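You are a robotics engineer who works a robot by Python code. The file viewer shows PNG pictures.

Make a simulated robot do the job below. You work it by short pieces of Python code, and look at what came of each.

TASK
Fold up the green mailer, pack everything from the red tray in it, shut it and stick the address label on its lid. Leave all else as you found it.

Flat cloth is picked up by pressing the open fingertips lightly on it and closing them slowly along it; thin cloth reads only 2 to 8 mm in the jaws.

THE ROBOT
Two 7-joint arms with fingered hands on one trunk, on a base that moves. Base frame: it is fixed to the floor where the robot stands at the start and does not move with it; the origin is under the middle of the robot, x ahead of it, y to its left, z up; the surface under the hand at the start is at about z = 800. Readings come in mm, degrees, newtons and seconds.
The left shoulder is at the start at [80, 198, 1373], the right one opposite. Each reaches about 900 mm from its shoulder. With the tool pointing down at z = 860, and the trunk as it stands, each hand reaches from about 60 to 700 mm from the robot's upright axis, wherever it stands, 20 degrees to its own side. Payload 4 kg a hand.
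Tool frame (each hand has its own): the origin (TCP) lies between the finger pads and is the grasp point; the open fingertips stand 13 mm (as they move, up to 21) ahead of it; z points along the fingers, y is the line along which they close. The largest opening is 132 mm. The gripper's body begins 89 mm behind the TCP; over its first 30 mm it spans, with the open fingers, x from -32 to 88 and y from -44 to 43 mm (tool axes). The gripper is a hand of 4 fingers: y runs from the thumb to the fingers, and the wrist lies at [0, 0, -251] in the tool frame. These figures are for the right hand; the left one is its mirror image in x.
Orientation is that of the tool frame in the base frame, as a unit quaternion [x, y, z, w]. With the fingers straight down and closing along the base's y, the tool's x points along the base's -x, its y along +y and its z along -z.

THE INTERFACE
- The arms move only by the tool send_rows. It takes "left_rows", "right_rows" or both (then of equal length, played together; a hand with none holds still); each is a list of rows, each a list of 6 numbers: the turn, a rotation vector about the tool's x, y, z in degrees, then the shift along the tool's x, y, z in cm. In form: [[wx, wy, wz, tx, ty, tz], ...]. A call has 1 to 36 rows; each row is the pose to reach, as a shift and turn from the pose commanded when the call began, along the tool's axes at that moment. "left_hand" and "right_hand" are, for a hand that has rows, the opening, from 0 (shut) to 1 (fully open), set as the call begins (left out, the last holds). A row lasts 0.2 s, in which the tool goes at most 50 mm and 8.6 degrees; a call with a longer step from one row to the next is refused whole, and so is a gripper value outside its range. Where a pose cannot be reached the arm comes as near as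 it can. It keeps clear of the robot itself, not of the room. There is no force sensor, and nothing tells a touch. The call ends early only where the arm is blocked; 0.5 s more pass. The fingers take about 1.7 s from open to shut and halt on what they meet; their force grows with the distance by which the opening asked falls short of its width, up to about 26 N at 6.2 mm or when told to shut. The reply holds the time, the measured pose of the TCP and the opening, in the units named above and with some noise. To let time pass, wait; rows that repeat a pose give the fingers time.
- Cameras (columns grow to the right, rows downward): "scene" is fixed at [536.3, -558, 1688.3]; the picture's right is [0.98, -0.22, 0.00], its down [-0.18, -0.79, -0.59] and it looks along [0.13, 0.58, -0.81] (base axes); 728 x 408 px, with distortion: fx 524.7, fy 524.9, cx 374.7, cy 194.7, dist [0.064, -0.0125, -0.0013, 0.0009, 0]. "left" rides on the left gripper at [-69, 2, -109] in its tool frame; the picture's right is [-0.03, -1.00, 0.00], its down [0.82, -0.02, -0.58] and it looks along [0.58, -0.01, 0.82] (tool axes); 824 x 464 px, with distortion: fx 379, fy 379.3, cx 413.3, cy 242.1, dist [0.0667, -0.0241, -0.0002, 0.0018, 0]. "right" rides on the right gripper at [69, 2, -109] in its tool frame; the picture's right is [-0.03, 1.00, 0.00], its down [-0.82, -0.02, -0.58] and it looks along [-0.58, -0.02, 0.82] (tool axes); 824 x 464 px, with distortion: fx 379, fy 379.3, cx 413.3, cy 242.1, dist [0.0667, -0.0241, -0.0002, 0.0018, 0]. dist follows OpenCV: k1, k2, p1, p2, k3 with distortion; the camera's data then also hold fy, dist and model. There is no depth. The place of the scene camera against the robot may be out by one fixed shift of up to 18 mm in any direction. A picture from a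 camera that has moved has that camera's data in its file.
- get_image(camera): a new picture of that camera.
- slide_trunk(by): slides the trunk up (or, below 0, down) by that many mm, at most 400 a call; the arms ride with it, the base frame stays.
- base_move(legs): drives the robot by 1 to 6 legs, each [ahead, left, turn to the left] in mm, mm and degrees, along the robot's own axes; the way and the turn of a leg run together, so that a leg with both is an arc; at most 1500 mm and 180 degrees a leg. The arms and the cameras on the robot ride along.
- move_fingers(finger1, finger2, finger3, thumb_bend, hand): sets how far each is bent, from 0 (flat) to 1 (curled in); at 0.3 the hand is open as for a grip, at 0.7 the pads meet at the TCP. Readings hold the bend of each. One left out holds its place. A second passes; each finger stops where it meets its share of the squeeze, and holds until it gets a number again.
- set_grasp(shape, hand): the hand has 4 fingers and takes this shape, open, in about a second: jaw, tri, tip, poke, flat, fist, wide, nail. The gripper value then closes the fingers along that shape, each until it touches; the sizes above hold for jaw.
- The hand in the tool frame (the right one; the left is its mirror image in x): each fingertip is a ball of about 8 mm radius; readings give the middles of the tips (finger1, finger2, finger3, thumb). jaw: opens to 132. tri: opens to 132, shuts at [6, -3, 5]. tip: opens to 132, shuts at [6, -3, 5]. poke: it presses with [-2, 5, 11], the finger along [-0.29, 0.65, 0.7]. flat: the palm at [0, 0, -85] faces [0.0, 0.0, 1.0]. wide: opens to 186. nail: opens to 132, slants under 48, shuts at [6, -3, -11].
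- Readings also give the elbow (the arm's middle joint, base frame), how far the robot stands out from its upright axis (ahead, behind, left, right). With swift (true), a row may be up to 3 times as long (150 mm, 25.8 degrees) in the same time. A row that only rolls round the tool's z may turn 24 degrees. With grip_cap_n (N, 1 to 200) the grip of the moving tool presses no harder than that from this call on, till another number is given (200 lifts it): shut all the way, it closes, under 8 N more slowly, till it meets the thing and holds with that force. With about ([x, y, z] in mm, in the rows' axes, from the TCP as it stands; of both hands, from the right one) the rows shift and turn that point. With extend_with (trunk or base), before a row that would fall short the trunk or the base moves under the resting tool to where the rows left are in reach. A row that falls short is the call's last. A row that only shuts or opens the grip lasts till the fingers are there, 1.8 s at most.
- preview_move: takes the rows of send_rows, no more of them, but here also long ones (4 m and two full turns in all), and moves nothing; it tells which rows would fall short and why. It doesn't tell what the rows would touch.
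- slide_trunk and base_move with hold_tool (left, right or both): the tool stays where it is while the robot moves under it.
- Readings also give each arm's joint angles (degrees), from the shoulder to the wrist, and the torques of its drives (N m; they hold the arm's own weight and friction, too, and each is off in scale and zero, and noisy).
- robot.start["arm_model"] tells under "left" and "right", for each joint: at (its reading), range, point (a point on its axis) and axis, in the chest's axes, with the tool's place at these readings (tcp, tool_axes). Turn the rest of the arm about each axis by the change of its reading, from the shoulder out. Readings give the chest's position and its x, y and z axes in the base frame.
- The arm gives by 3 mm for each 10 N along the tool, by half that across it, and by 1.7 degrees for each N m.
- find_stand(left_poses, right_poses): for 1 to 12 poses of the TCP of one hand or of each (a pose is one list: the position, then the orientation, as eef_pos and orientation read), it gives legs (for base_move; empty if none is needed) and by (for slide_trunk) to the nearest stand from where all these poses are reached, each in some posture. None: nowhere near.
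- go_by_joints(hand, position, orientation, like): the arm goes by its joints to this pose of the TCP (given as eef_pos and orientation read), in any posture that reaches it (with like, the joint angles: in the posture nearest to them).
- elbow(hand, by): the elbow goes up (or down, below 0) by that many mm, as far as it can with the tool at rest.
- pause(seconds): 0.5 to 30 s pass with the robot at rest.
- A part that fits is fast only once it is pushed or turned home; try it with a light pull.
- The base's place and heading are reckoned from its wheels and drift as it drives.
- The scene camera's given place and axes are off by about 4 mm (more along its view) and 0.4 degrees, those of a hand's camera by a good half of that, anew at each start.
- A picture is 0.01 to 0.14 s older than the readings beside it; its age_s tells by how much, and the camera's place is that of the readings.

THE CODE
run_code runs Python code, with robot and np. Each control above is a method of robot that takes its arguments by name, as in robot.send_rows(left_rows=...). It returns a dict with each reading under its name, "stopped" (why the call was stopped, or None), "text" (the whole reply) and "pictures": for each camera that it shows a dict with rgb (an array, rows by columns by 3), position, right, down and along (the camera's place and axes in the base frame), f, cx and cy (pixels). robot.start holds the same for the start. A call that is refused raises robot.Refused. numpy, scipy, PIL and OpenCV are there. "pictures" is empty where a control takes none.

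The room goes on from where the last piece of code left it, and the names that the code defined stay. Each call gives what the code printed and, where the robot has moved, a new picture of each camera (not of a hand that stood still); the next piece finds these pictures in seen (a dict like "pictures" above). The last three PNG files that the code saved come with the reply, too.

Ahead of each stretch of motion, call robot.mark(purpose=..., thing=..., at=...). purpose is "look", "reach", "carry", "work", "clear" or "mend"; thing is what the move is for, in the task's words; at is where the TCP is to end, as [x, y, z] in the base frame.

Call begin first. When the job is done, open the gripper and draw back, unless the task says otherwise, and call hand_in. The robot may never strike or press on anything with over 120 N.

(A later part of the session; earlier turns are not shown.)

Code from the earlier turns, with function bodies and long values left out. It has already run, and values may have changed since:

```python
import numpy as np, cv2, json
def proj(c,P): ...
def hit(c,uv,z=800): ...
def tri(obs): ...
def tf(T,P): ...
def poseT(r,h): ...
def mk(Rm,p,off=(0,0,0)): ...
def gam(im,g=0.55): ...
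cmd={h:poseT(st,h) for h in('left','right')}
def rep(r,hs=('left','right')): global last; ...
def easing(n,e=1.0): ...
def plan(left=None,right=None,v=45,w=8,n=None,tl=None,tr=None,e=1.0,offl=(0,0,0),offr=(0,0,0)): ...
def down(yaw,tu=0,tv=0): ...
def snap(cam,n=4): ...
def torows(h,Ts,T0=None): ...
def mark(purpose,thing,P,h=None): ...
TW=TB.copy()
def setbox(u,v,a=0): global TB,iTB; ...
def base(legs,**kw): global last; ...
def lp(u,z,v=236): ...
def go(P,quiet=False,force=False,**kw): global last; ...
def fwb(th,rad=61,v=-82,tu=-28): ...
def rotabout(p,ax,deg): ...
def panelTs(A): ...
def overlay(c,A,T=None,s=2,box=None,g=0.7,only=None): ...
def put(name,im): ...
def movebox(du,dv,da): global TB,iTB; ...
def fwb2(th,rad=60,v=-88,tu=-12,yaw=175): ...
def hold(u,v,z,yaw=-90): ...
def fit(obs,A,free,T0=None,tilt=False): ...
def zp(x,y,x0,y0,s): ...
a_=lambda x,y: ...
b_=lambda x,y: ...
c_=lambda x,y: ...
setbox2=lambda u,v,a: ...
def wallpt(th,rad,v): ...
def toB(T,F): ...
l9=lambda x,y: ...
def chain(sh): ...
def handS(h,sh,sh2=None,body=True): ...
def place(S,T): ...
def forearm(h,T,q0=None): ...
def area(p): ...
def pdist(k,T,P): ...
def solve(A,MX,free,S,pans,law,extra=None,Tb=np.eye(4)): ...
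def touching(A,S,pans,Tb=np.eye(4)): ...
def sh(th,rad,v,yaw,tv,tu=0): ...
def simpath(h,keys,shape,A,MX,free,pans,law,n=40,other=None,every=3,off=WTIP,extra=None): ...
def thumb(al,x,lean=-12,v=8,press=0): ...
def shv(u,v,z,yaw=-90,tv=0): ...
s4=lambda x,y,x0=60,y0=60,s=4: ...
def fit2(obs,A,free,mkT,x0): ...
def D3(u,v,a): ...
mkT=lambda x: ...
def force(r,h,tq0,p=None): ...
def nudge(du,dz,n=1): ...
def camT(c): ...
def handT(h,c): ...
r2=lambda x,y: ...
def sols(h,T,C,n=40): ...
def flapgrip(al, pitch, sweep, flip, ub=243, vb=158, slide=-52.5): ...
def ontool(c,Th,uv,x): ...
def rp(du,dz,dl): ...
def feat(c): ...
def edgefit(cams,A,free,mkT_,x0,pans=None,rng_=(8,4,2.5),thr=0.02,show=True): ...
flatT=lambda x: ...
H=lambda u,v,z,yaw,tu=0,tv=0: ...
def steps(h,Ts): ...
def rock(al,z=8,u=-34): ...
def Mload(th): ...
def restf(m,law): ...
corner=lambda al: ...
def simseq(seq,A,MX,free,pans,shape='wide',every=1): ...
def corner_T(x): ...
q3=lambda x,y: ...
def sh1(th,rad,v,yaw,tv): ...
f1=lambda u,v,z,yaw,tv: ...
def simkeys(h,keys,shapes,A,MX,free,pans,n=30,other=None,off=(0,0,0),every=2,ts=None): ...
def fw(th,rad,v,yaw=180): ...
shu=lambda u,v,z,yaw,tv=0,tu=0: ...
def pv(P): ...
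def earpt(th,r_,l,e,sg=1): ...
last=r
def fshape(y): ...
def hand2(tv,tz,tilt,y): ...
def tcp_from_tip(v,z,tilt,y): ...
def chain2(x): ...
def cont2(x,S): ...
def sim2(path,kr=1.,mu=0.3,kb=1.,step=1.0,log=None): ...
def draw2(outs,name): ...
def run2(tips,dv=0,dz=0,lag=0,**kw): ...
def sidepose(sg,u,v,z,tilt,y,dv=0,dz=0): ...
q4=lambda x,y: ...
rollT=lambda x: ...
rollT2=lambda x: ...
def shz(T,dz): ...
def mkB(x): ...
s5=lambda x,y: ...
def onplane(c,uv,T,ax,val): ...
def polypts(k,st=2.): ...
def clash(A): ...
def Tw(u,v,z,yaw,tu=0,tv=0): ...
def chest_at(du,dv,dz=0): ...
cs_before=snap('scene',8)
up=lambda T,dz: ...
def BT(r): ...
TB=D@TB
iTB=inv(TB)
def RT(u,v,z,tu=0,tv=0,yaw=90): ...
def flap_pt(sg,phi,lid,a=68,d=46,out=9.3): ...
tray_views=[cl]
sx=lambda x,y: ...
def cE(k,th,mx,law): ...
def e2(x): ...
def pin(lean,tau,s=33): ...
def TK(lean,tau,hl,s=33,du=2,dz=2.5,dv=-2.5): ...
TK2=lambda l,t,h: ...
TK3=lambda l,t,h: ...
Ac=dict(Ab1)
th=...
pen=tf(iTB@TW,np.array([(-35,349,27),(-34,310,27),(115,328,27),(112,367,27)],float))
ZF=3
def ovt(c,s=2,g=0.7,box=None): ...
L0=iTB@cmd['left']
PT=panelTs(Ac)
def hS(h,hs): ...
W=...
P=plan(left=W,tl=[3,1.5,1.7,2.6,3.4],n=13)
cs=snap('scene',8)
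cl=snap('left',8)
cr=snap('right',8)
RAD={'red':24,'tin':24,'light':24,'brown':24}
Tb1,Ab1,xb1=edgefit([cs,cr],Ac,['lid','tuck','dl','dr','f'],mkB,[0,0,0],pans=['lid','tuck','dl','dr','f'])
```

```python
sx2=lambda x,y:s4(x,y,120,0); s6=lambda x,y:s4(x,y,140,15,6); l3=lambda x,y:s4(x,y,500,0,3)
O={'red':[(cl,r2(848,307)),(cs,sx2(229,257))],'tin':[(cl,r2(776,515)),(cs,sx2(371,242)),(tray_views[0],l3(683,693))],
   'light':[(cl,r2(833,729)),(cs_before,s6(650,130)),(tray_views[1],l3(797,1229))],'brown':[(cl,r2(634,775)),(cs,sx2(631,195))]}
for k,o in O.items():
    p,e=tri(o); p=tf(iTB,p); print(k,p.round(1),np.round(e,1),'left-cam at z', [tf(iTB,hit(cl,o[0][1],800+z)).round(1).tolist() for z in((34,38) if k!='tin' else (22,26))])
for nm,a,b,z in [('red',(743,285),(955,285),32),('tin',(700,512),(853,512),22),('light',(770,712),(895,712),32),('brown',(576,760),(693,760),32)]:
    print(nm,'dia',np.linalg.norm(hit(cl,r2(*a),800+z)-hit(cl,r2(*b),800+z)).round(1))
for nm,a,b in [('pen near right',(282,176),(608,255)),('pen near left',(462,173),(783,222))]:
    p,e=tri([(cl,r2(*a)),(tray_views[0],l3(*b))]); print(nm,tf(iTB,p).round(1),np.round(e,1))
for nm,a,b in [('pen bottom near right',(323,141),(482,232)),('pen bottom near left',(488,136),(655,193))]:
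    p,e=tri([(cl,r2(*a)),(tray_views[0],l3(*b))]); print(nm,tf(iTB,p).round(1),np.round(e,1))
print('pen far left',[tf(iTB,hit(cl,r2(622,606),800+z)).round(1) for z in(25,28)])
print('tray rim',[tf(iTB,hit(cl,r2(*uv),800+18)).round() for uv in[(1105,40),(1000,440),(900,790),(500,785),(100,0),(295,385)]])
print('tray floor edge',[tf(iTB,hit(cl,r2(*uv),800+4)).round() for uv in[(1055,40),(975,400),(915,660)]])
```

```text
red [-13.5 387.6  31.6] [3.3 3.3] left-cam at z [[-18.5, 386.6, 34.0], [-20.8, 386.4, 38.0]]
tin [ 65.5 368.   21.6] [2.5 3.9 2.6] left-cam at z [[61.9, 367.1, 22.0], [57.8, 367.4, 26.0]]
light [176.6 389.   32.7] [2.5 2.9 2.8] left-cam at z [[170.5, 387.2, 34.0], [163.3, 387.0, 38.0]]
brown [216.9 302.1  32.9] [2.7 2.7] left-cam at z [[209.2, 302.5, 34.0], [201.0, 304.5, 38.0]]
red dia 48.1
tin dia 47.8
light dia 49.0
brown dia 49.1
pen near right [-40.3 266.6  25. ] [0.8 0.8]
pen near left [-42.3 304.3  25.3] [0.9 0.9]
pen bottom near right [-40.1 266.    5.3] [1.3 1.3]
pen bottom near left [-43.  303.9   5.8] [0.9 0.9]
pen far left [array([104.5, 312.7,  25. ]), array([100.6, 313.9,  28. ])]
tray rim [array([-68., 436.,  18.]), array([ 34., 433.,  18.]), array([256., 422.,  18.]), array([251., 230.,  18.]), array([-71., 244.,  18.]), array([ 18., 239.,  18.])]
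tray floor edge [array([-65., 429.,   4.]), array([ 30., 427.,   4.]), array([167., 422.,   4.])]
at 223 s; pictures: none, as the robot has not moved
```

```python
th={'red':np.array([-17.3,386.7,32]),'tin':np.array([61.9,367.1,22]),'light':np.array([172.8,387.3,32.7]),'brown':np.array([211.5,302,32.9])}
pen=np.array([(-42.3,304.3,25),(-40.3,266.6,25),(106.5,275,25),(104.5,312.7,25)]); ZF=4
EL=np.array([0,2.4,2.4])
def G_(p,yaw=-90,tu=0,tv=0): return mk(down(yaw,tu,tv),np.array(p,float)-EL,(0,0,4.7))   # p = middle of the fingertips
def grip(h,val,cap=None):
    global last
    kw={h+'_rows':[[0,0,0,0,0,0]],h+'_hand':val}
    if cap: kw['grip_cap_n']=cap
    r=robot.send_rows(**kw); last=r; return r
g=[th['red'][0],th['red'][1]-1,17]
P=plan(left=[G_([g[0]-1,g[1],48],tu=-2),G_(g)],tl=[1,1],n=4)
mark('reach','red ring box',P,'left')
r=go(P,left_hand=52/186)
cl=snap('left'); put('l.png',ovt(cl))
```

```text
t 224.0 stopped None chest [50.1, 48.2, 1346.8]
left box [-16.4 387.5  23.7] err [0.9 4.2 4.4] [ 0.6  0.3 -0.7] w 50.6 q [ 31 -13  31  86 132 131  13] tq [-0.36, 7.8, 11.0, 7.12, 0.1, -0.17, 0.32]
   tips [[-34.9, 355.0, 18.4], [0.8, 352.3, 18.4], [1.5, 419.6, 18.4], [-33.2, 421.7, 18.8]]
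at 224 s; pictures: scene, left, l.png
```

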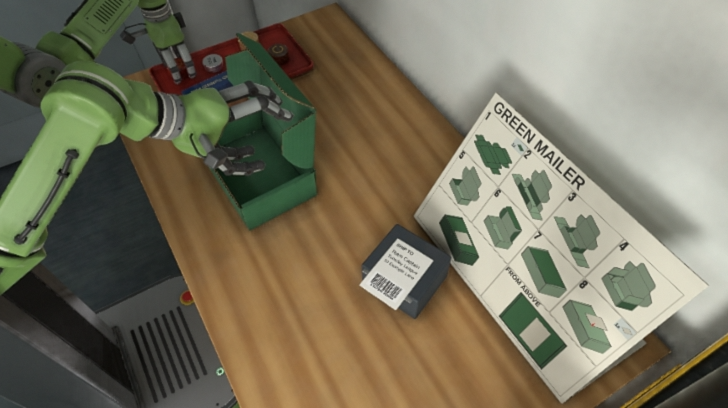

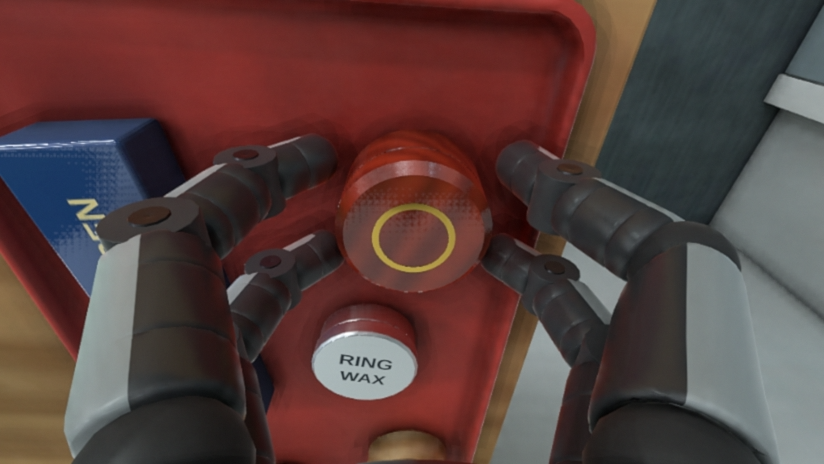

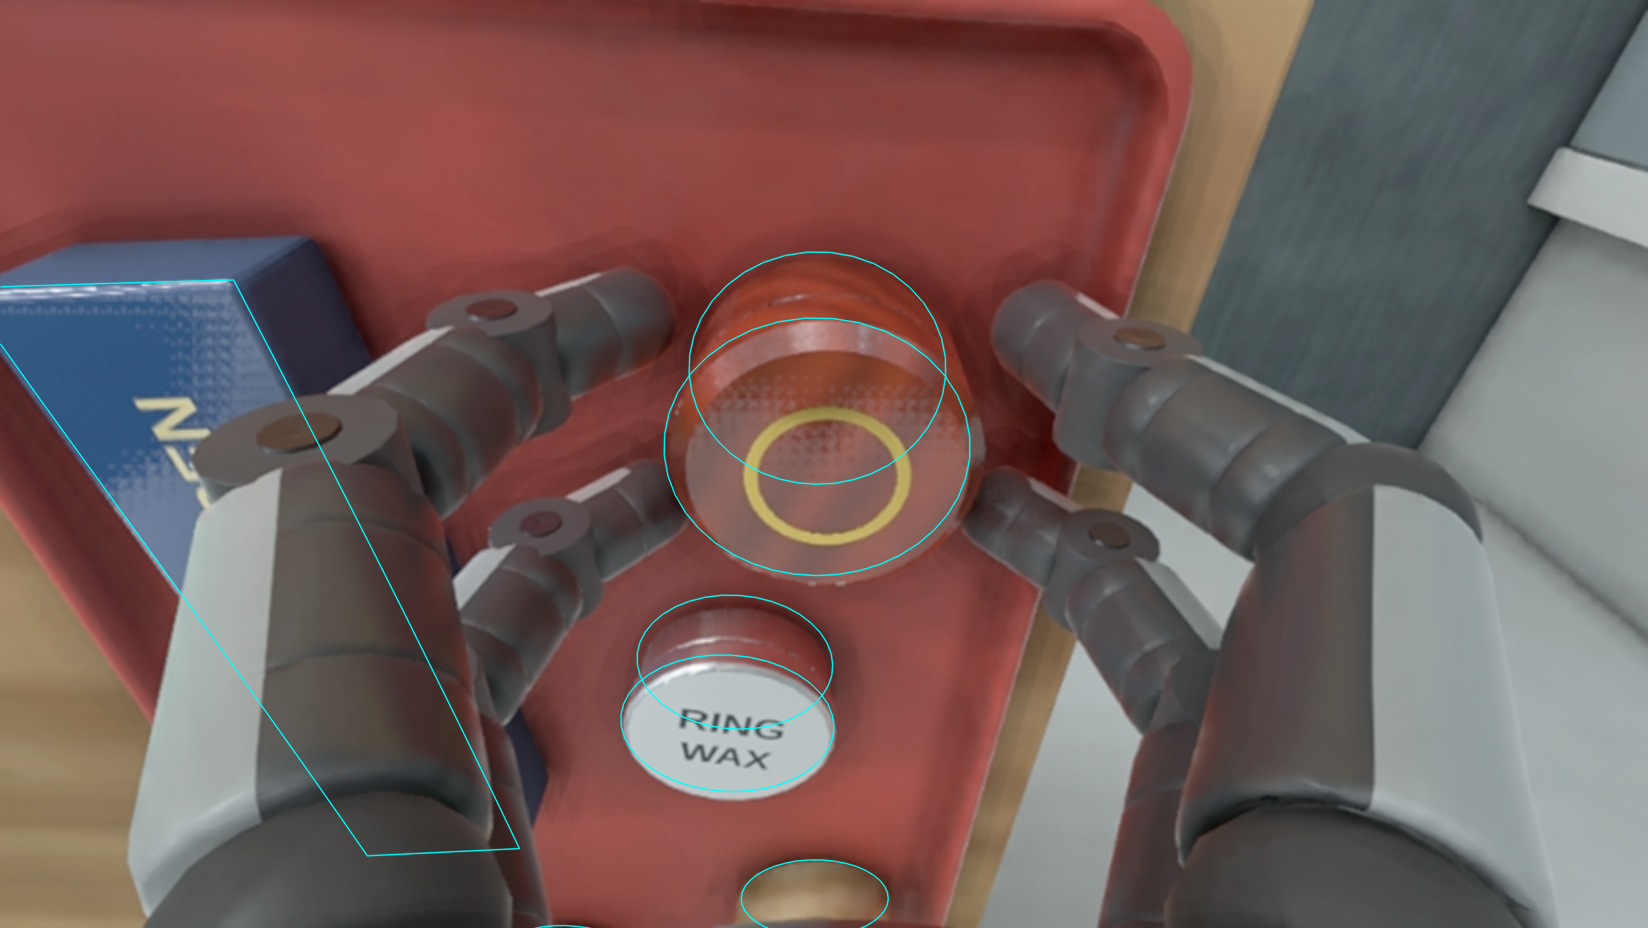

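```python
tray_views.append(cl)
r=grip('left',0.0,12); rep(r,('left',))
zg=tf(iTB@poseT(r,'left'),r['left_fingertips'])[:,2].mean(); print('tips z',zg)
W=[G_([g[0],g[1]-3,50]),G_([-24,330,104]),G_([-30,190,116]),G_([-28,62,112]),G_([-27,35,88])]
P=plan(left=W,n=12)
mark('carry','red ring box',{'left':[TB@G_([-27,34,17])]},'left')
r=go(P)
cl=snap('left',6); cs=snap('scene')
put('l.png',overlay(cl,Ac,s=2,g=0.6,only=['base','b','il','ir','f']))
```

```text
t 225.3 stopped None chest [50.4, 48.5, 1346.8]
left box [-16.2 386.9  23.3] err [1.1 3.6 4. ] [ 0.6  0.3 -0.7] w 32.4 q [ 31 -13  31  86 132 131  14] tq [-0.88, 8.48, 11.07, 7.06, 0.05, -0.12, 0.28]
   tips [[-34.8, 363.5, 18.2], [1.8, 361.8, 17.8], [2.2, 410.1, 17.9], [-33.8, 411.5, 18.3]]
tips z 18.047587632847492
t 228.7 stopped None chest [52.1, 48.0, 1347.9]
left box [-26.4  36.3  89.6] err [ 0.6  3.7 -0.7] [ 0.6  0.3 -0.7] w 32.4 q [-29 -11  32  95 110 159  51] tq [-0.39, 8.7, 10.9, 6.82, 0.11, -0.14, 0.27]
   tips [[-45.0, 12.9, 84.5], [-9.0, 12.2, 84.9], [-8.0, 59.6, 84.2], [-45.2, 59.5, 85.0]]
at 229 s; pictures: scene, left, l.png
```

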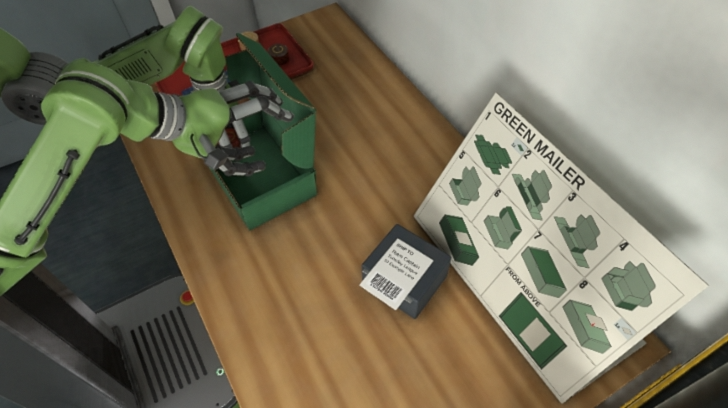

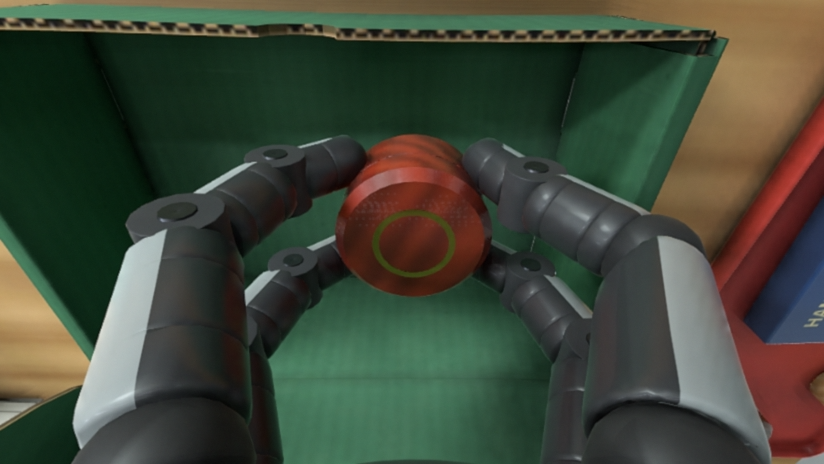

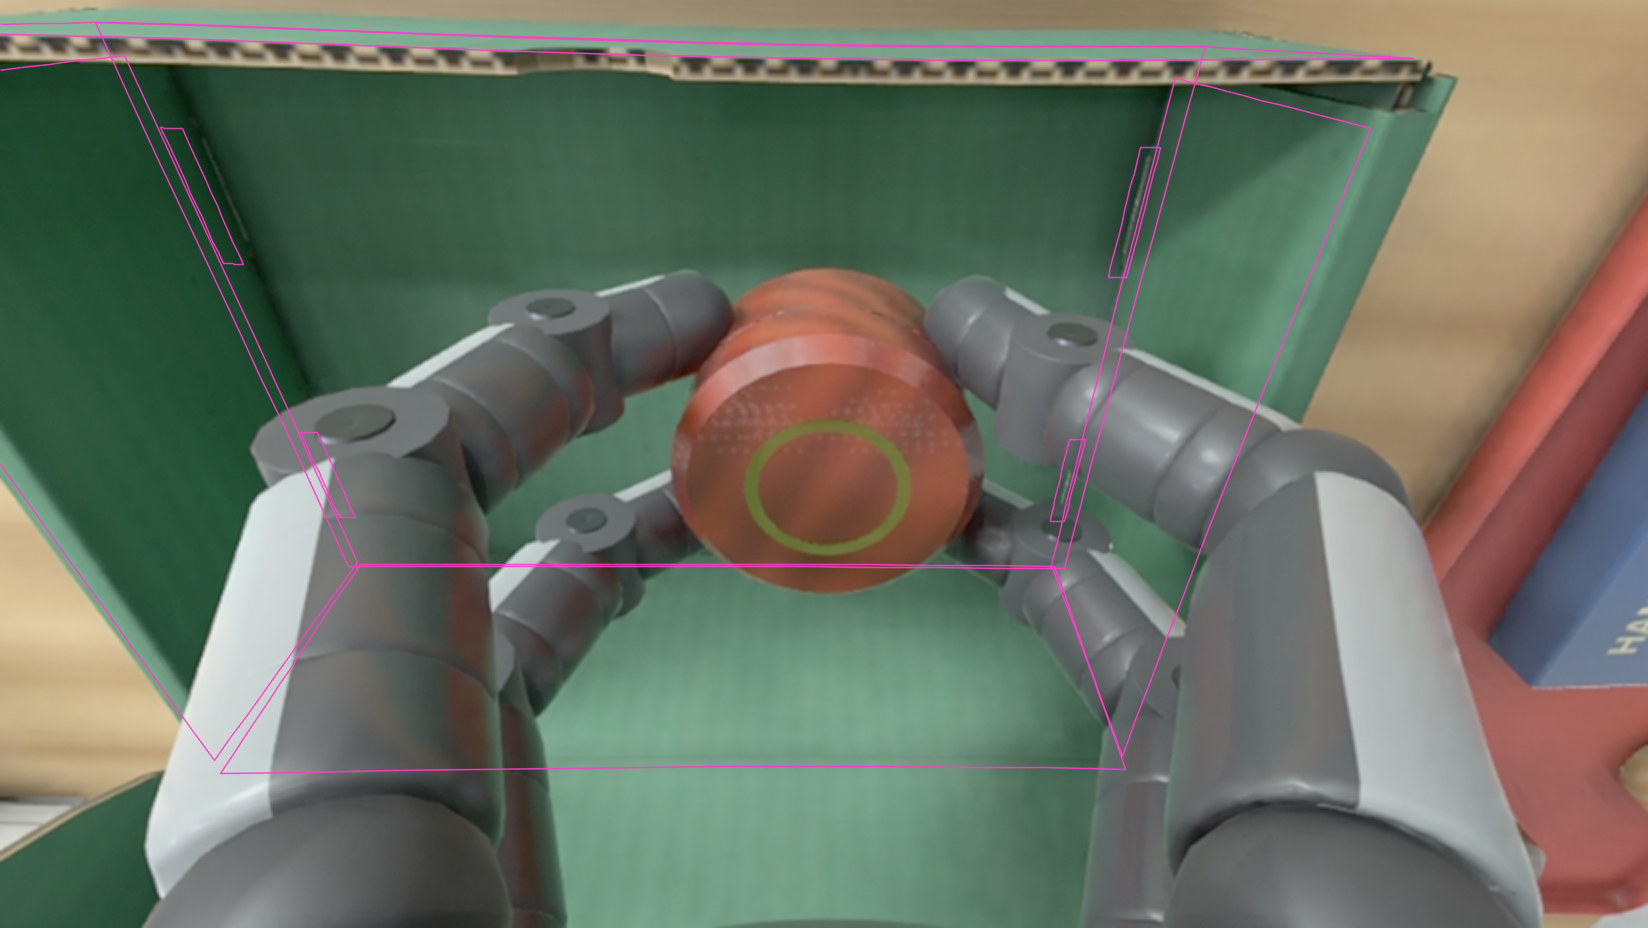

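```python
movebox(0.5,2,0.2); 
for k in th: th[k]=th[k]-[0.5-0.0035*th[k][1],2+0.0035*th[k][0],0]
pen=pen-np.c_[0.5-0.0035*pen[:,1],2+0.0035*pen[:,0],np.zeros(4)]
th['tin']+=[1.3,0.3,0]; print(th)
EL=np.array([0.7,3.4,3.6])
def check(P,hs,h='left',pans=('dl','dr','lid','tuck','il','ir','f','b')):
    PT=panelTs(Ac); m={}
    for a in P[h]:
        S=place(hS(h,hs),iTB@a)
        for k in pans: m[k]=min(m.get(k,999),int((pdist(k,PT[k],S[:,:3])-S[:,3]).min()))
    return m
Ac.update(efl=90,ebl=90,ol=90,il=180,orr=90,ir=180)
P=plan(left=[G_([-29,34,40]),G_([-29,34,16])],tl=[1.5,1.3],n=4)
print(check(P,25))
mark('carry','red ring box',P,'left')
r=go(P)
g=[th['tin'][0],th['tin'][1],15.3]
W=[G_([-29,34,17]),G_([-29,37,66]),G_([-29,70,106]),G_([-29,195,112]),G_([15,310,92]),G_([g[0]-2,g[1]-2,48]),G_(g)]
P=plan(left=W,tl=[2,1.6,1.4,2.8,2.8,2,1.8],n=15)
print(check(P,33))
mark('reach','wax tin',P,'left')
r=go(P,left_hand=50/186)
cl=snap('left',6); cs=snap('scene')
put('l.png',ovt(cl))
```

```text
box in table frame [19.  50.2] 2.8
{'red': array([-16.44655, 384.76055,  32.     ]), 'tin': array([ 63.98485, 365.18335,  22.     ]), 'light': array([173.65555, 384.6952 ,  32.7    ]), 'brown': array([212.057  , 299.25975,  32.9    ])}
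{'dl': 58, 'dr': 86, 'lid': 67, 'tuck': 33, 'il': 18, 'ir': 80, 'f': 20, 'b': 75}
t 230.0 stopped None chest [50.6, 48.0, 1347.7]
left box [-28.6  33.6  19.6] err [1.1 3.  2.5] [ 0.5 -0.2 -0.2] w 32.6 q [-29  -5  13  98 129 136  71] tq [-1.7, 5.97, 7.96, 5.13, 0.58, 0.08, 0.35]
   tips [[-46.9, 10.7, 15.0], [-11.0, 9.5, 15.1], [-10.4, 56.9, 14.3], [-47.6, 56.6, 14.7]]
{'dl': 29, 'dr': 90, 'lid': 67, 'tuck': 33, 'il': 15, 'ir': 77, 'f': 20, 'b': 75}
t 234.4 stopped None chest [50.8, 48.0, 1347.8]
left box [ 65.7 363.8  19.2] err [2.4 2.  2.8] [ 0.3  0.2 -0.3] w 50.9 q [ 23   2  23  77 134 128  24] tq [-0.19, 10.18, 9.7, 5.76, 0.07, -0.33, 0.34]
   tips [[47.6, 329.8, 13.7], [84.0, 330.7, 13.5], [84.2, 396.8, 13.5], [47.0, 396.9, 15.1]]
at 234 s; pictures: scene, left, l.png
```

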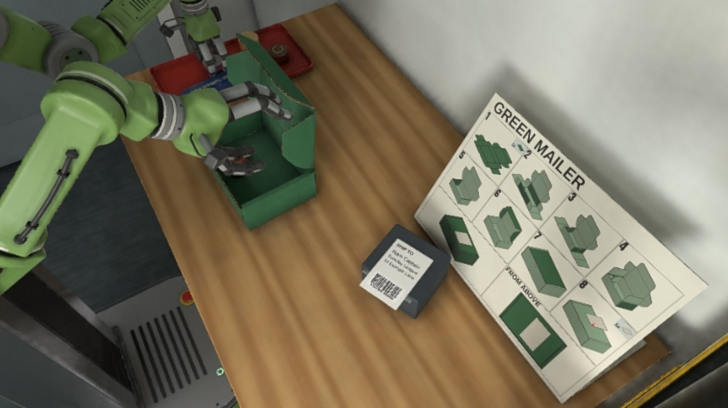

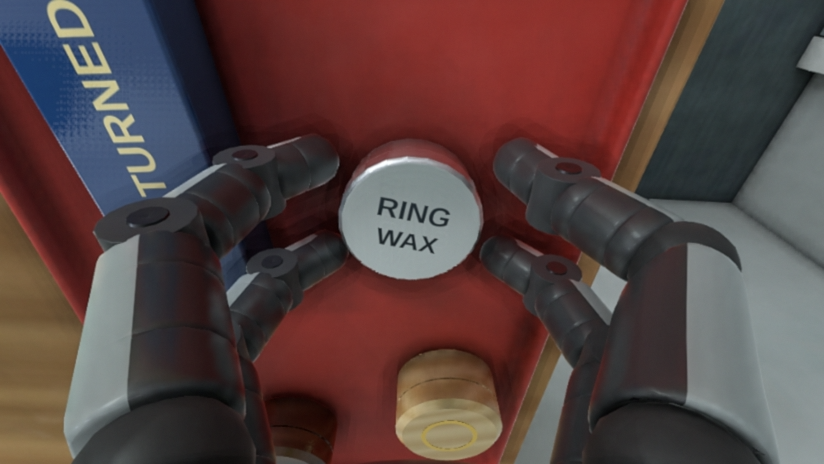

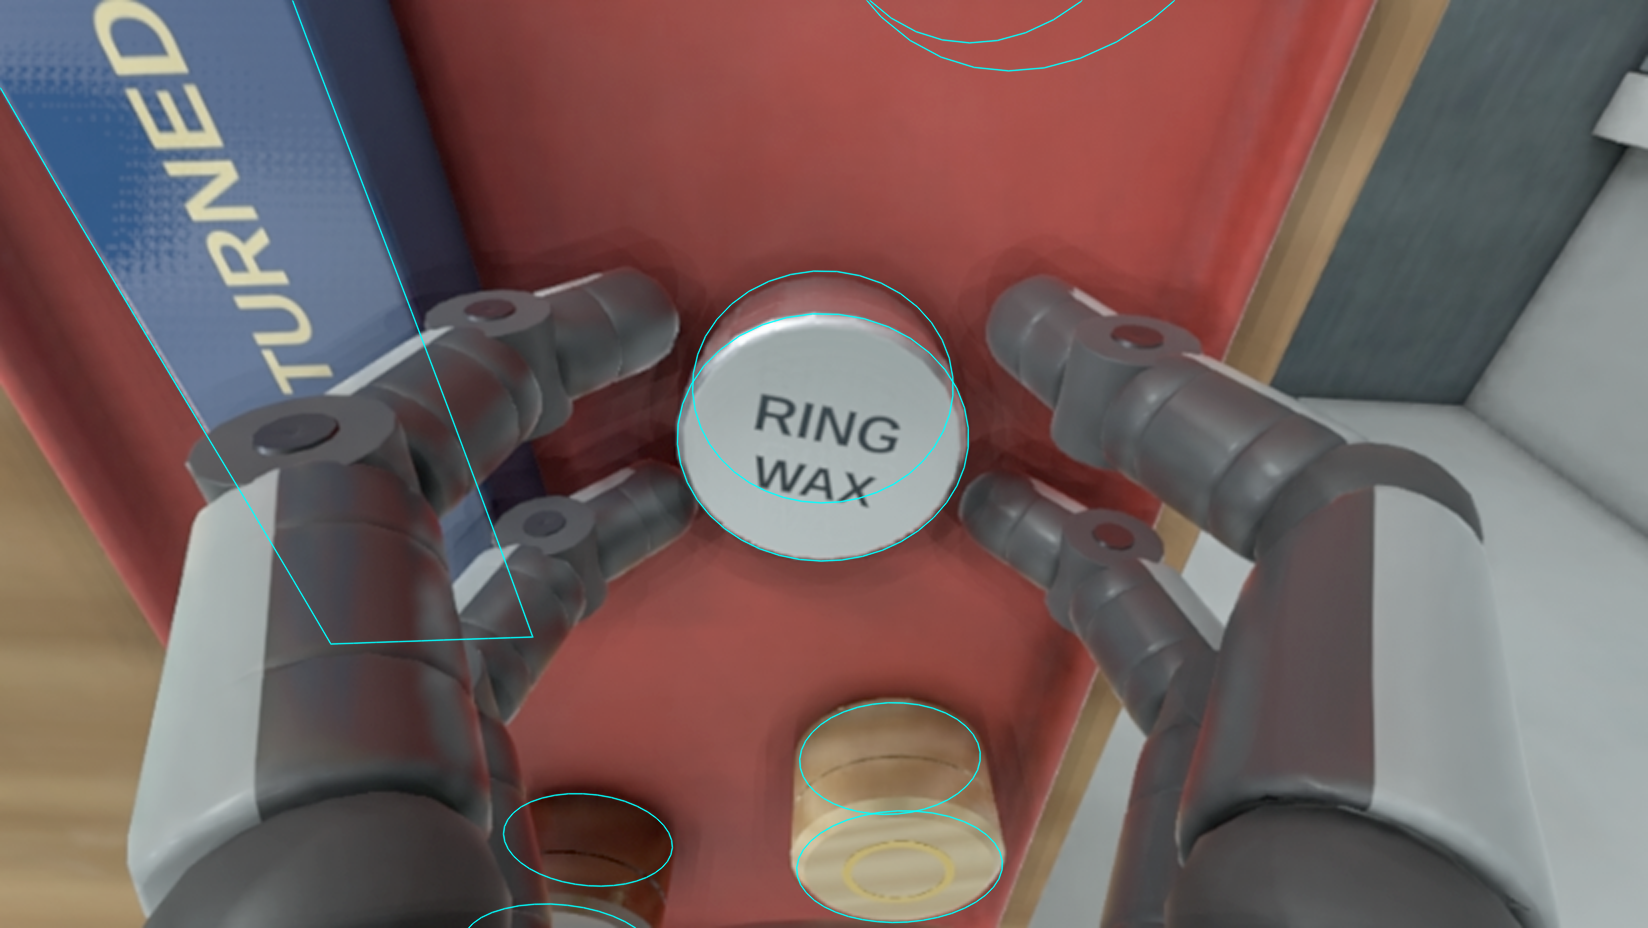

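```python
print('light',tf(iTB,hit(cl,r2(899,871),833)).round(1))
W=[G_([g[0]-3,g[1]-3,46]),G_([15,315,92]),G_([-29,195,112]),G_([-28,50,106]),G_([-26,-28,72]),G_([-26,-34,40]),G_([-26,-34,13.5])]
P=plan(left=W,tl=[1.4,1.8,2.9,3.1,2.2,1.1,1.4],n=15)
print(check(P,25),pv(P))
r=grip('left',0.0,12); rep(r,('left',))
mark('carry','wax tin',P,'left')
r=go(P)
cl=snap('left',6)
put('l0.png',overlay(cl,Ac,s=1,g=0.6,only=['base','b','il','ir','f']))
```

```text
light [173.5 384.8  33. ]
{'dl': 31, 'dr': 37, 'lid': 64, 'tuck': 30, 'il': 23, 'ir': 12, 'f': 23, 'b': 71} every row is in reach
t 236.1 stopped None chest [50.4, 48.6, 1347.4]
left box [ 65.6 365.2  18.5] err [2.4 3.4 2.1] [ 0.3  0.2 -0.2] w 31.3 q [ 23   2  23  77 134 127  24] tq [-0.8, 10.25, 9.86, 5.99, -0.19, -0.43, 0.33]
   tips [[48.0, 342.1, 14.5], [83.9, 344.3, 14.3], [83.7, 384.0, 15.0], [47.6, 386.7, 14.6]]
t 239.7 stopped None chest [51.2, 47.1, 1347.6]
left box [-26.6 -33.5  16.3] err [0.1 3.9 1.7] [ 0.4  0.  -0.2] w 30.9 q [-37   5   8  92 131 133  81] tq [-0.48, 7.77, 7.86, 5.21, 0.04, -0.17, 0.36]
   tips [[-44.2, -56.6, 12.3], [-8.8, -53.4, 11.6], [-8.5, -14.8, 12.9], [-44.6, -12.0, 12.3]]
at 240 s; pictures: scene, left, l0.png
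```

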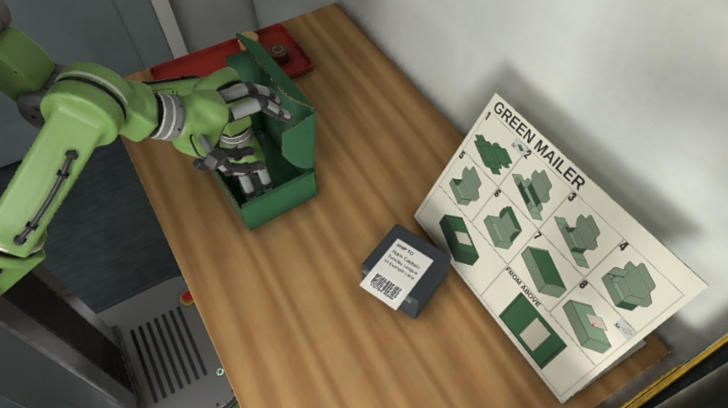

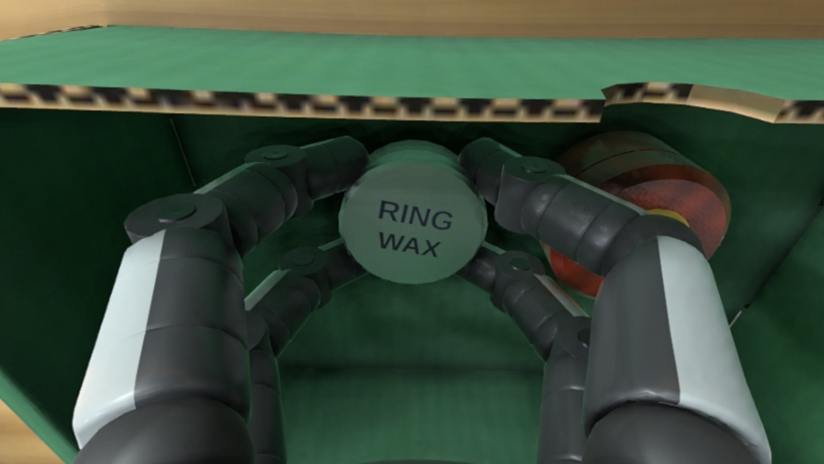

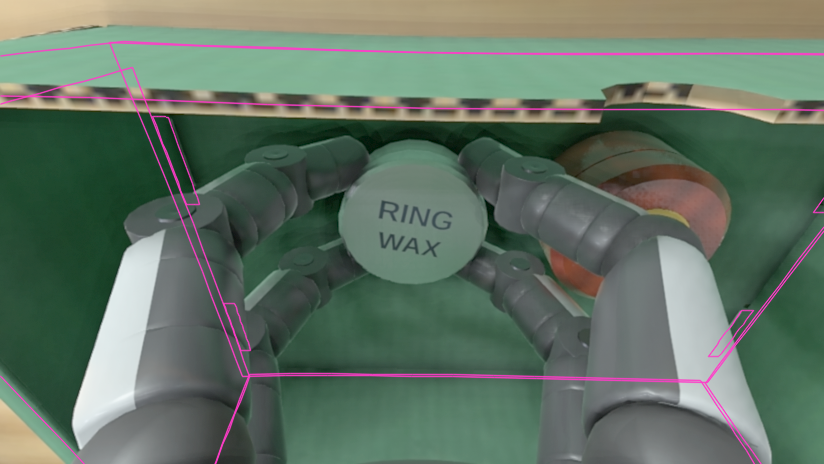

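```python
EL=np.array([1.5,2.6,2.4])
g=[173.5,384.8-2,18.5]
W=[G_([-26.5,-34.5,13.8]),G_([-28,-28,62]),G_([-30,45,103]),G_([-30,198,112],tu=-2),G_([70,325,96],tu=-6),G_([g[0]-8,g[1]-3,54],tu=-8),G_(g,tu=-8)]
P=plan(left=W,tl=[2,1.5,2,3.3,3.5,2.6,1.8],n=17)
print(check(P,32),len(P['left']))
mark('reach','light ring box',P,'left')
r=go(P,left_hand=48/186)
cl=snap('left',6); cs=snap('scene')
put('l.png',ovt(cl))
```

```text
{'dl': 35, 'dr': 40, 'lid': 64, 'tuck': 30, 'il': 18, 'ir': 9, 'f': 22, 'b': 72} 20
t 245.0 stopped None chest [52.9, 48.5, 1347.2]
left box [174.3 382.   24.6] err [2.9 1.8 3.8] [ 0.5  0.4 -0.6] w 45.5 q [ 22  22  12  63 147 109  35] tq [0.35, 14.67, 11.41, 6.57, -0.24, -0.44, 0.35]
   tips [[157.8, 350.7, 16.6], [193.0, 350.6, 21.2], [193.2, 412.6, 22.5], [158.2, 412.1, 17.3]]
at 245 s; pictures: scene, left, l.png
```

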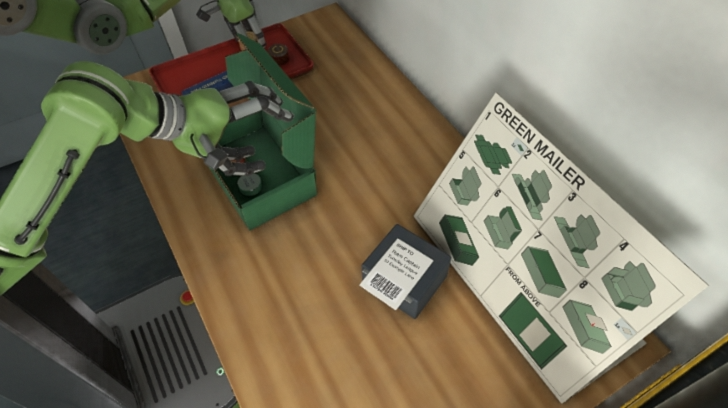

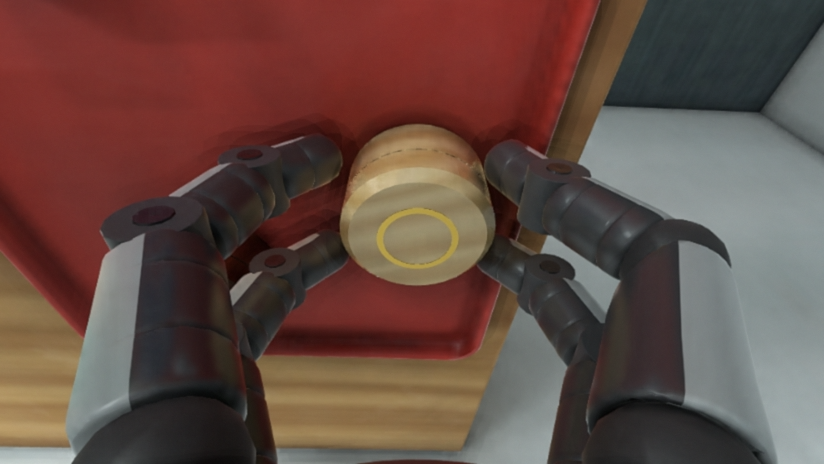

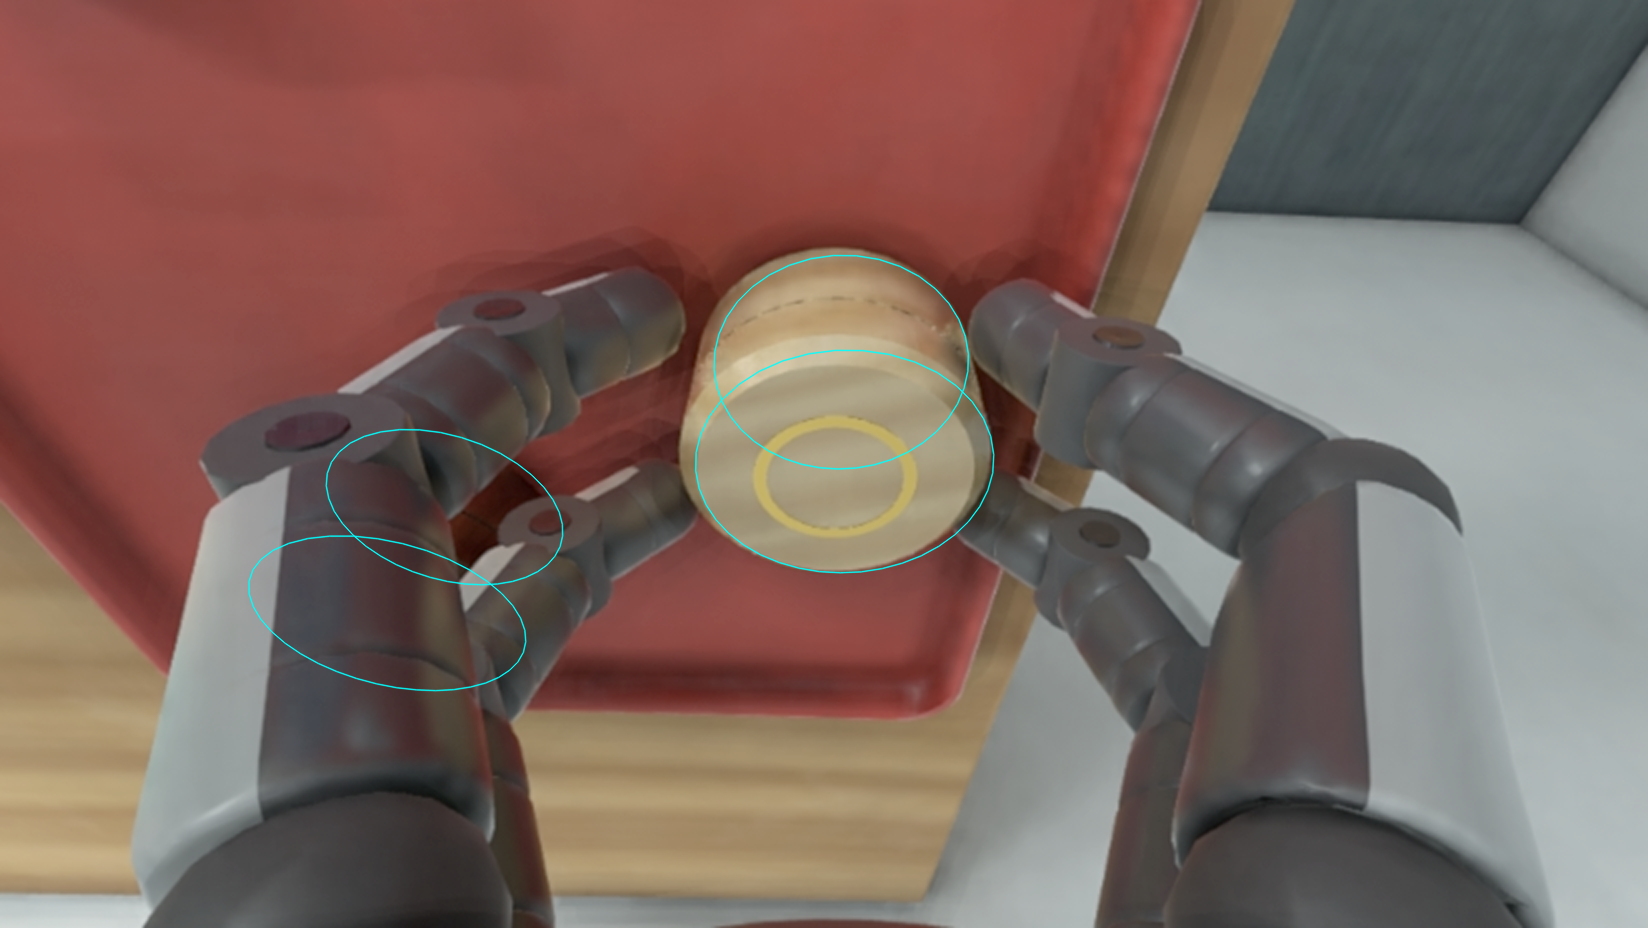

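```python
EL=np.array([0.6,3.4,2.2])
W=[G_([g[0]-6,g[1]-3,52],tu=-8),G_([70,325,98],tu=-8),G_([-14,205,116],tu=-8),G_([-14,60,110],tu=-8),G_([22,-18,80],tu=-8),G_([29,-29,46],tu=-8),G_([29,-29,18],tu=-8)]
P=plan(left=W,tl=[1.4,2.7,3.3,3.2,2.1,1.2,1.5],n=17)
print(check(P,26),pv(P))
r=grip('left',0.0,12); rep(r,('left',))
mark('carry','light ring box',P,'left')
r=go(P)
cl=snap('left',6)
put('l0.png',overlay(cl,Ac,s=1,g=0.6,only=['base','b','il','ir','f']))
```

```text
{'dl': 28, 'dr': 16, 'lid': 27, 'tuck': 8, 'il': 23, 'ir': 16, 'f': 33, 'b': 22} every row is in reach
t 246.3 stopped None chest [53.0, 49.9, 1346.1]
left box [172.7 382.4  22.8] err [1.3 2.2 2. ] [ 0.3  0.5 -0.6] w 31.7 q [ 22  21  12  64 147 109  35] tq [-1.15, 15.95, 12.97, 7.46, 0.05, -0.14, 0.36]
   tips [[154.8, 359.1, 15.2], [190.6, 358.5, 20.4], [191.5, 405.2, 19.7], [154.9, 406.1, 15.3]]
t 250.4 stopped None chest [51.6, 46.8, 1348.0]
left box [ 25.3 -30.6  19.9] err [-2.4  1.8 -0.6] [ 0.3  0.4 -0.6] w 32.6 q [-36   6  10  89 133 122  84] tq [-1.32, 10.62, 9.71, 6.03, 0.14, -0.18, 0.31]
   tips [[7.5, -53.9, 12.3], [43.9, -53.7, 17.2], [43.6, -7.4, 18.4], [7.0, -7.5, 13.3]]
at 250 s; pictures: scene, left, l0.png
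```

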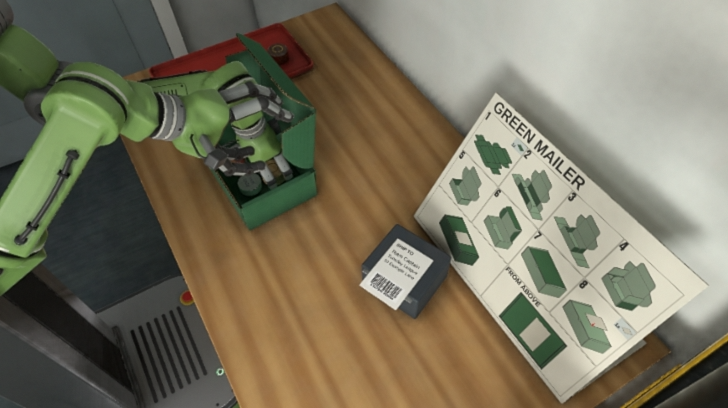

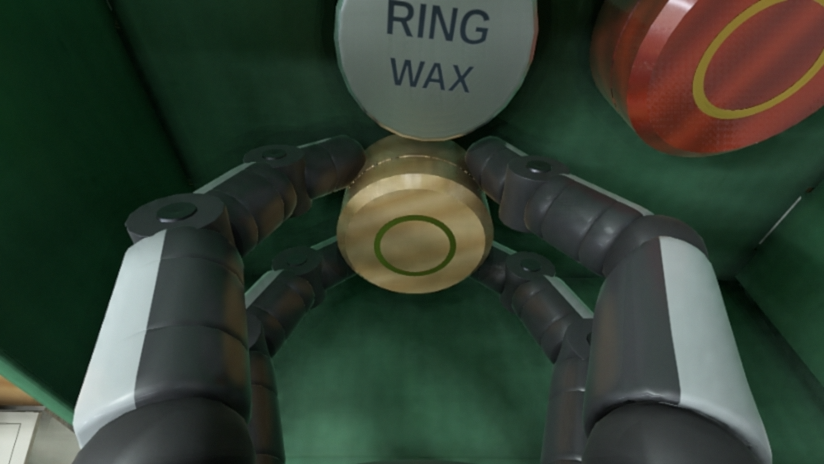

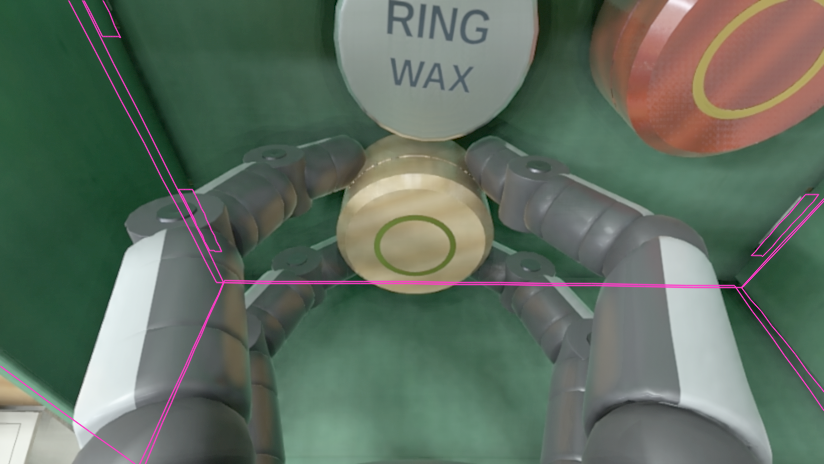

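```python
g=[212.5,299.5,18.5]
W=[G_([29,-29,19],tu=-8),G_([24,-22,68],tu=-8),G_([-10,50,106],tu=-8),G_([-14,198,114],tu=-8),G_([90,285,100],tu=-8),G_([g[0]-12,g[1]-1,56],tu=-8),G_([g[0]-1,g[1]+1,g[2]],tu=-8)]
P=plan(left=W,tl=[2,1.5,2,3.3,3.2,2.8,1.9],n=17)
print(check(P,32),len(P['left']))
mark('reach','brown ring box',P,'left')
r=go(P,left_hand=49/186)
cl=snap('left',6); cs=snap('scene')
put('l.png',ovt(cl))
```

```text
{'dl': 24, 'dr': 15, 'lid': 27, 'tuck': 11, 'il': 19, 'ir': 14, 'f': 34, 'b': 22} 19
t 255.3 stopped None chest [52.8, 49.1, 1347.2]
left box [212.9 300.9  21.6] err [2.6 3.8 0.6] [ 0.3  0.4 -0.5] w 48.8 q [ 12  28   6  61 147 106  47] tq [-1.12, 15.75, 11.97, 6.5, 0.04, -0.36, 0.39]
   tips [[195.3, 267.8, 14.0], [231.2, 268.4, 19.4], [231.7, 333.3, 19.4], [195.8, 332.7, 14.5]]
at 255 s; pictures: scene, left, l.png
```

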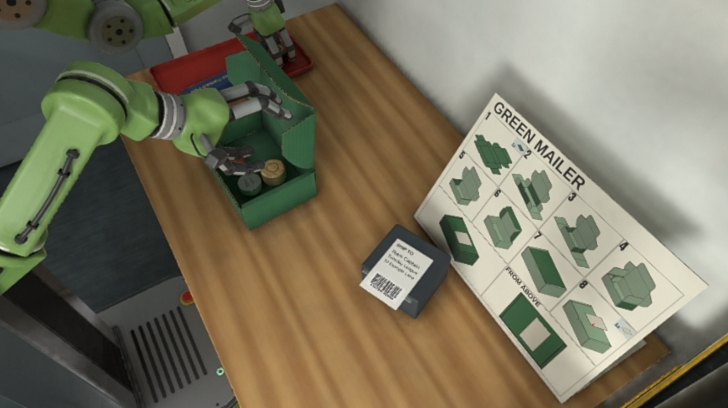

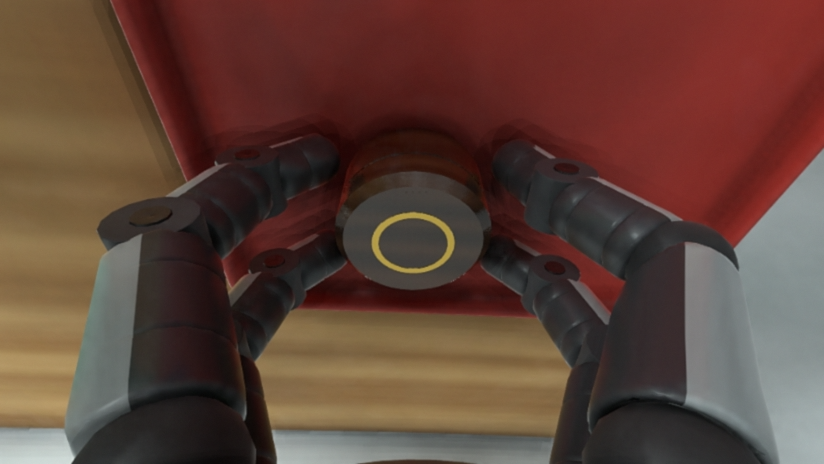

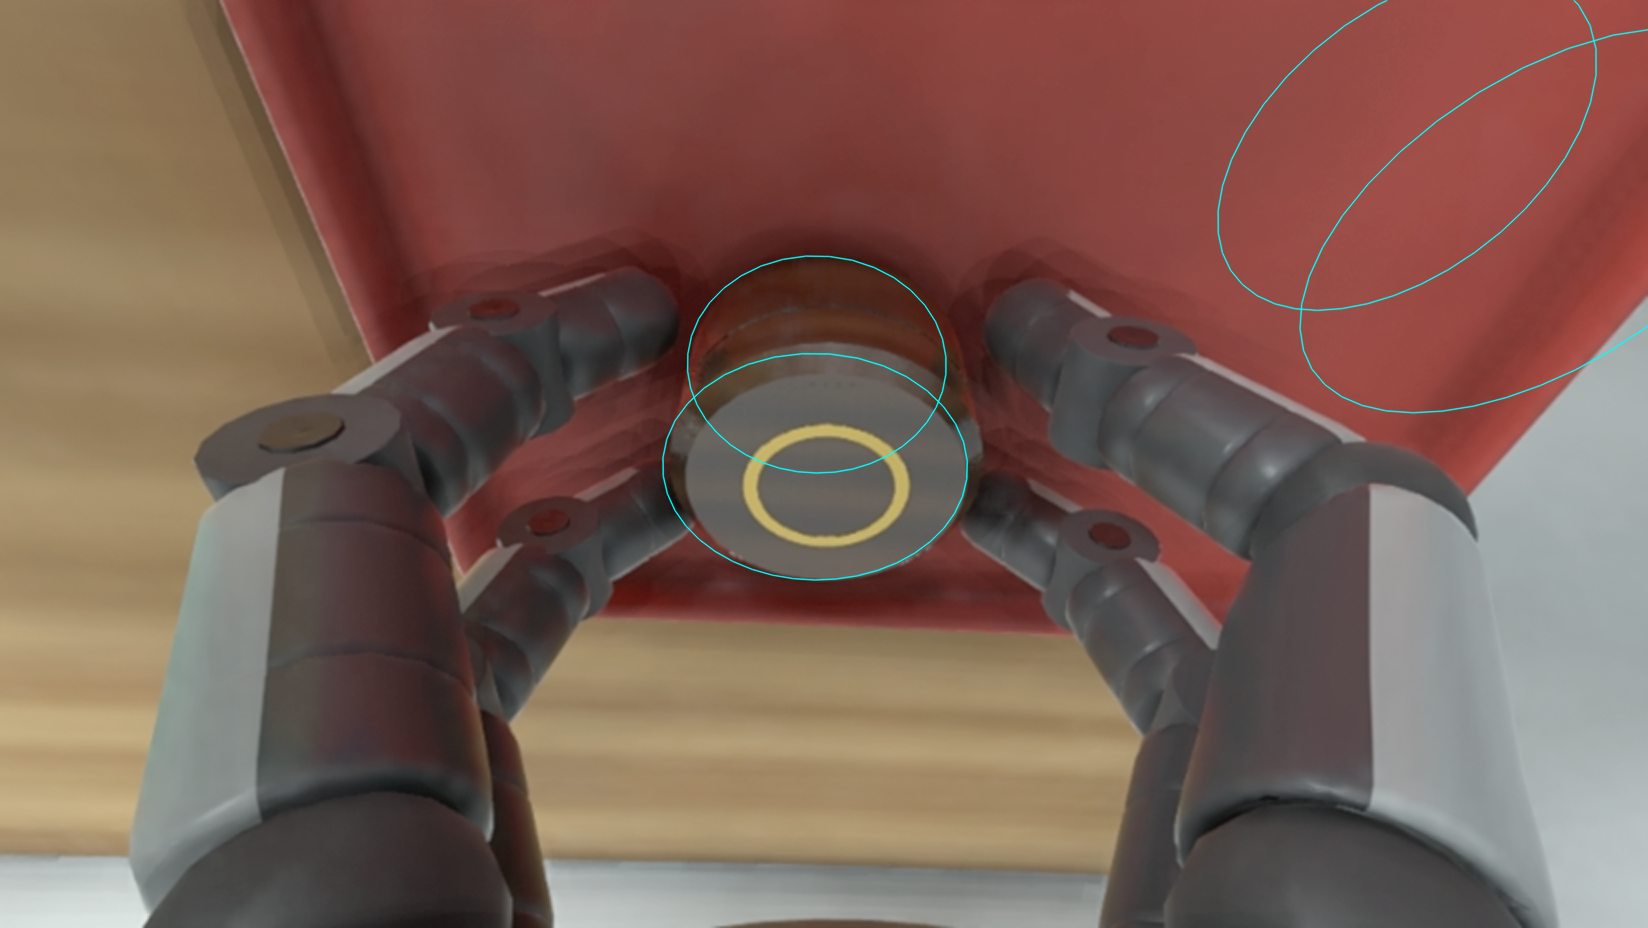

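```python
W=[G_([g[0]-6,g[1],52],tu=-8),G_([95,280,100],tu=-8),G_([-10,200,116],tu=-8),G_([-12,85,112],tu=-8),G_([22,41,82],tu=-8),G_([30,37,46],tu=-8),G_([30,37,17.5],tu=-8)]
P=plan(left=W,tl=[1.4,2.7,2.9,2.6,1.6,1.2,1.5],n=15)
print(check(P,26),pv(P))
r=grip('left',0.0,12); rep(r,('left',))
mark('carry','brown ring box',P,'left')
r=go(P)
cl=snap('left',6)
put('l0.png',overlay(cl,Ac,s=1,g=0.6,only=['base','b','il','ir','f']))
```

```text
{'dl': 19, 'dr': 79, 'lid': 26, 'tuck': 7, 'il': 15, 'ir': 82, 'f': 33, 'b': 21} every row is in reach
t 256.4 stopped None chest [52.5, 48.7, 1347.2]
left box [212.3 300.8  21.3] err [2.1 3.7 0.3] [ 0.3  0.4 -0.5] w 34.4 q [ 12  28   6  61 147 106  47] tq [-0.73, 16.1, 11.67, 6.49, -0.2, -0.29, 0.3]
   tips [[194.2, 274.8, 13.9], [230.7, 276.8, 19.2], [230.8, 324.2, 19.4], [194.1, 326.5, 14.0]]
t 260.2 stopped None chest [52.1, 47.1, 1347.5]
left box [28.8 34.8 20.1] err [0.  1.2 0.1] [ 0.5  0.2 -0.5] w 33.8 q [-27   0  10  96 133 124  75] tq [-0.65, 8.95, 9.25, 6.2, 0.2, -0.16, 0.3]
   tips [[11.7, 9.6, 12.1], [47.5, 12.8, 17.1], [47.5, 56.8, 18.8], [11.6, 59.3, 12.6]]
at 260 s; pictures: scene, left, l0.png
```

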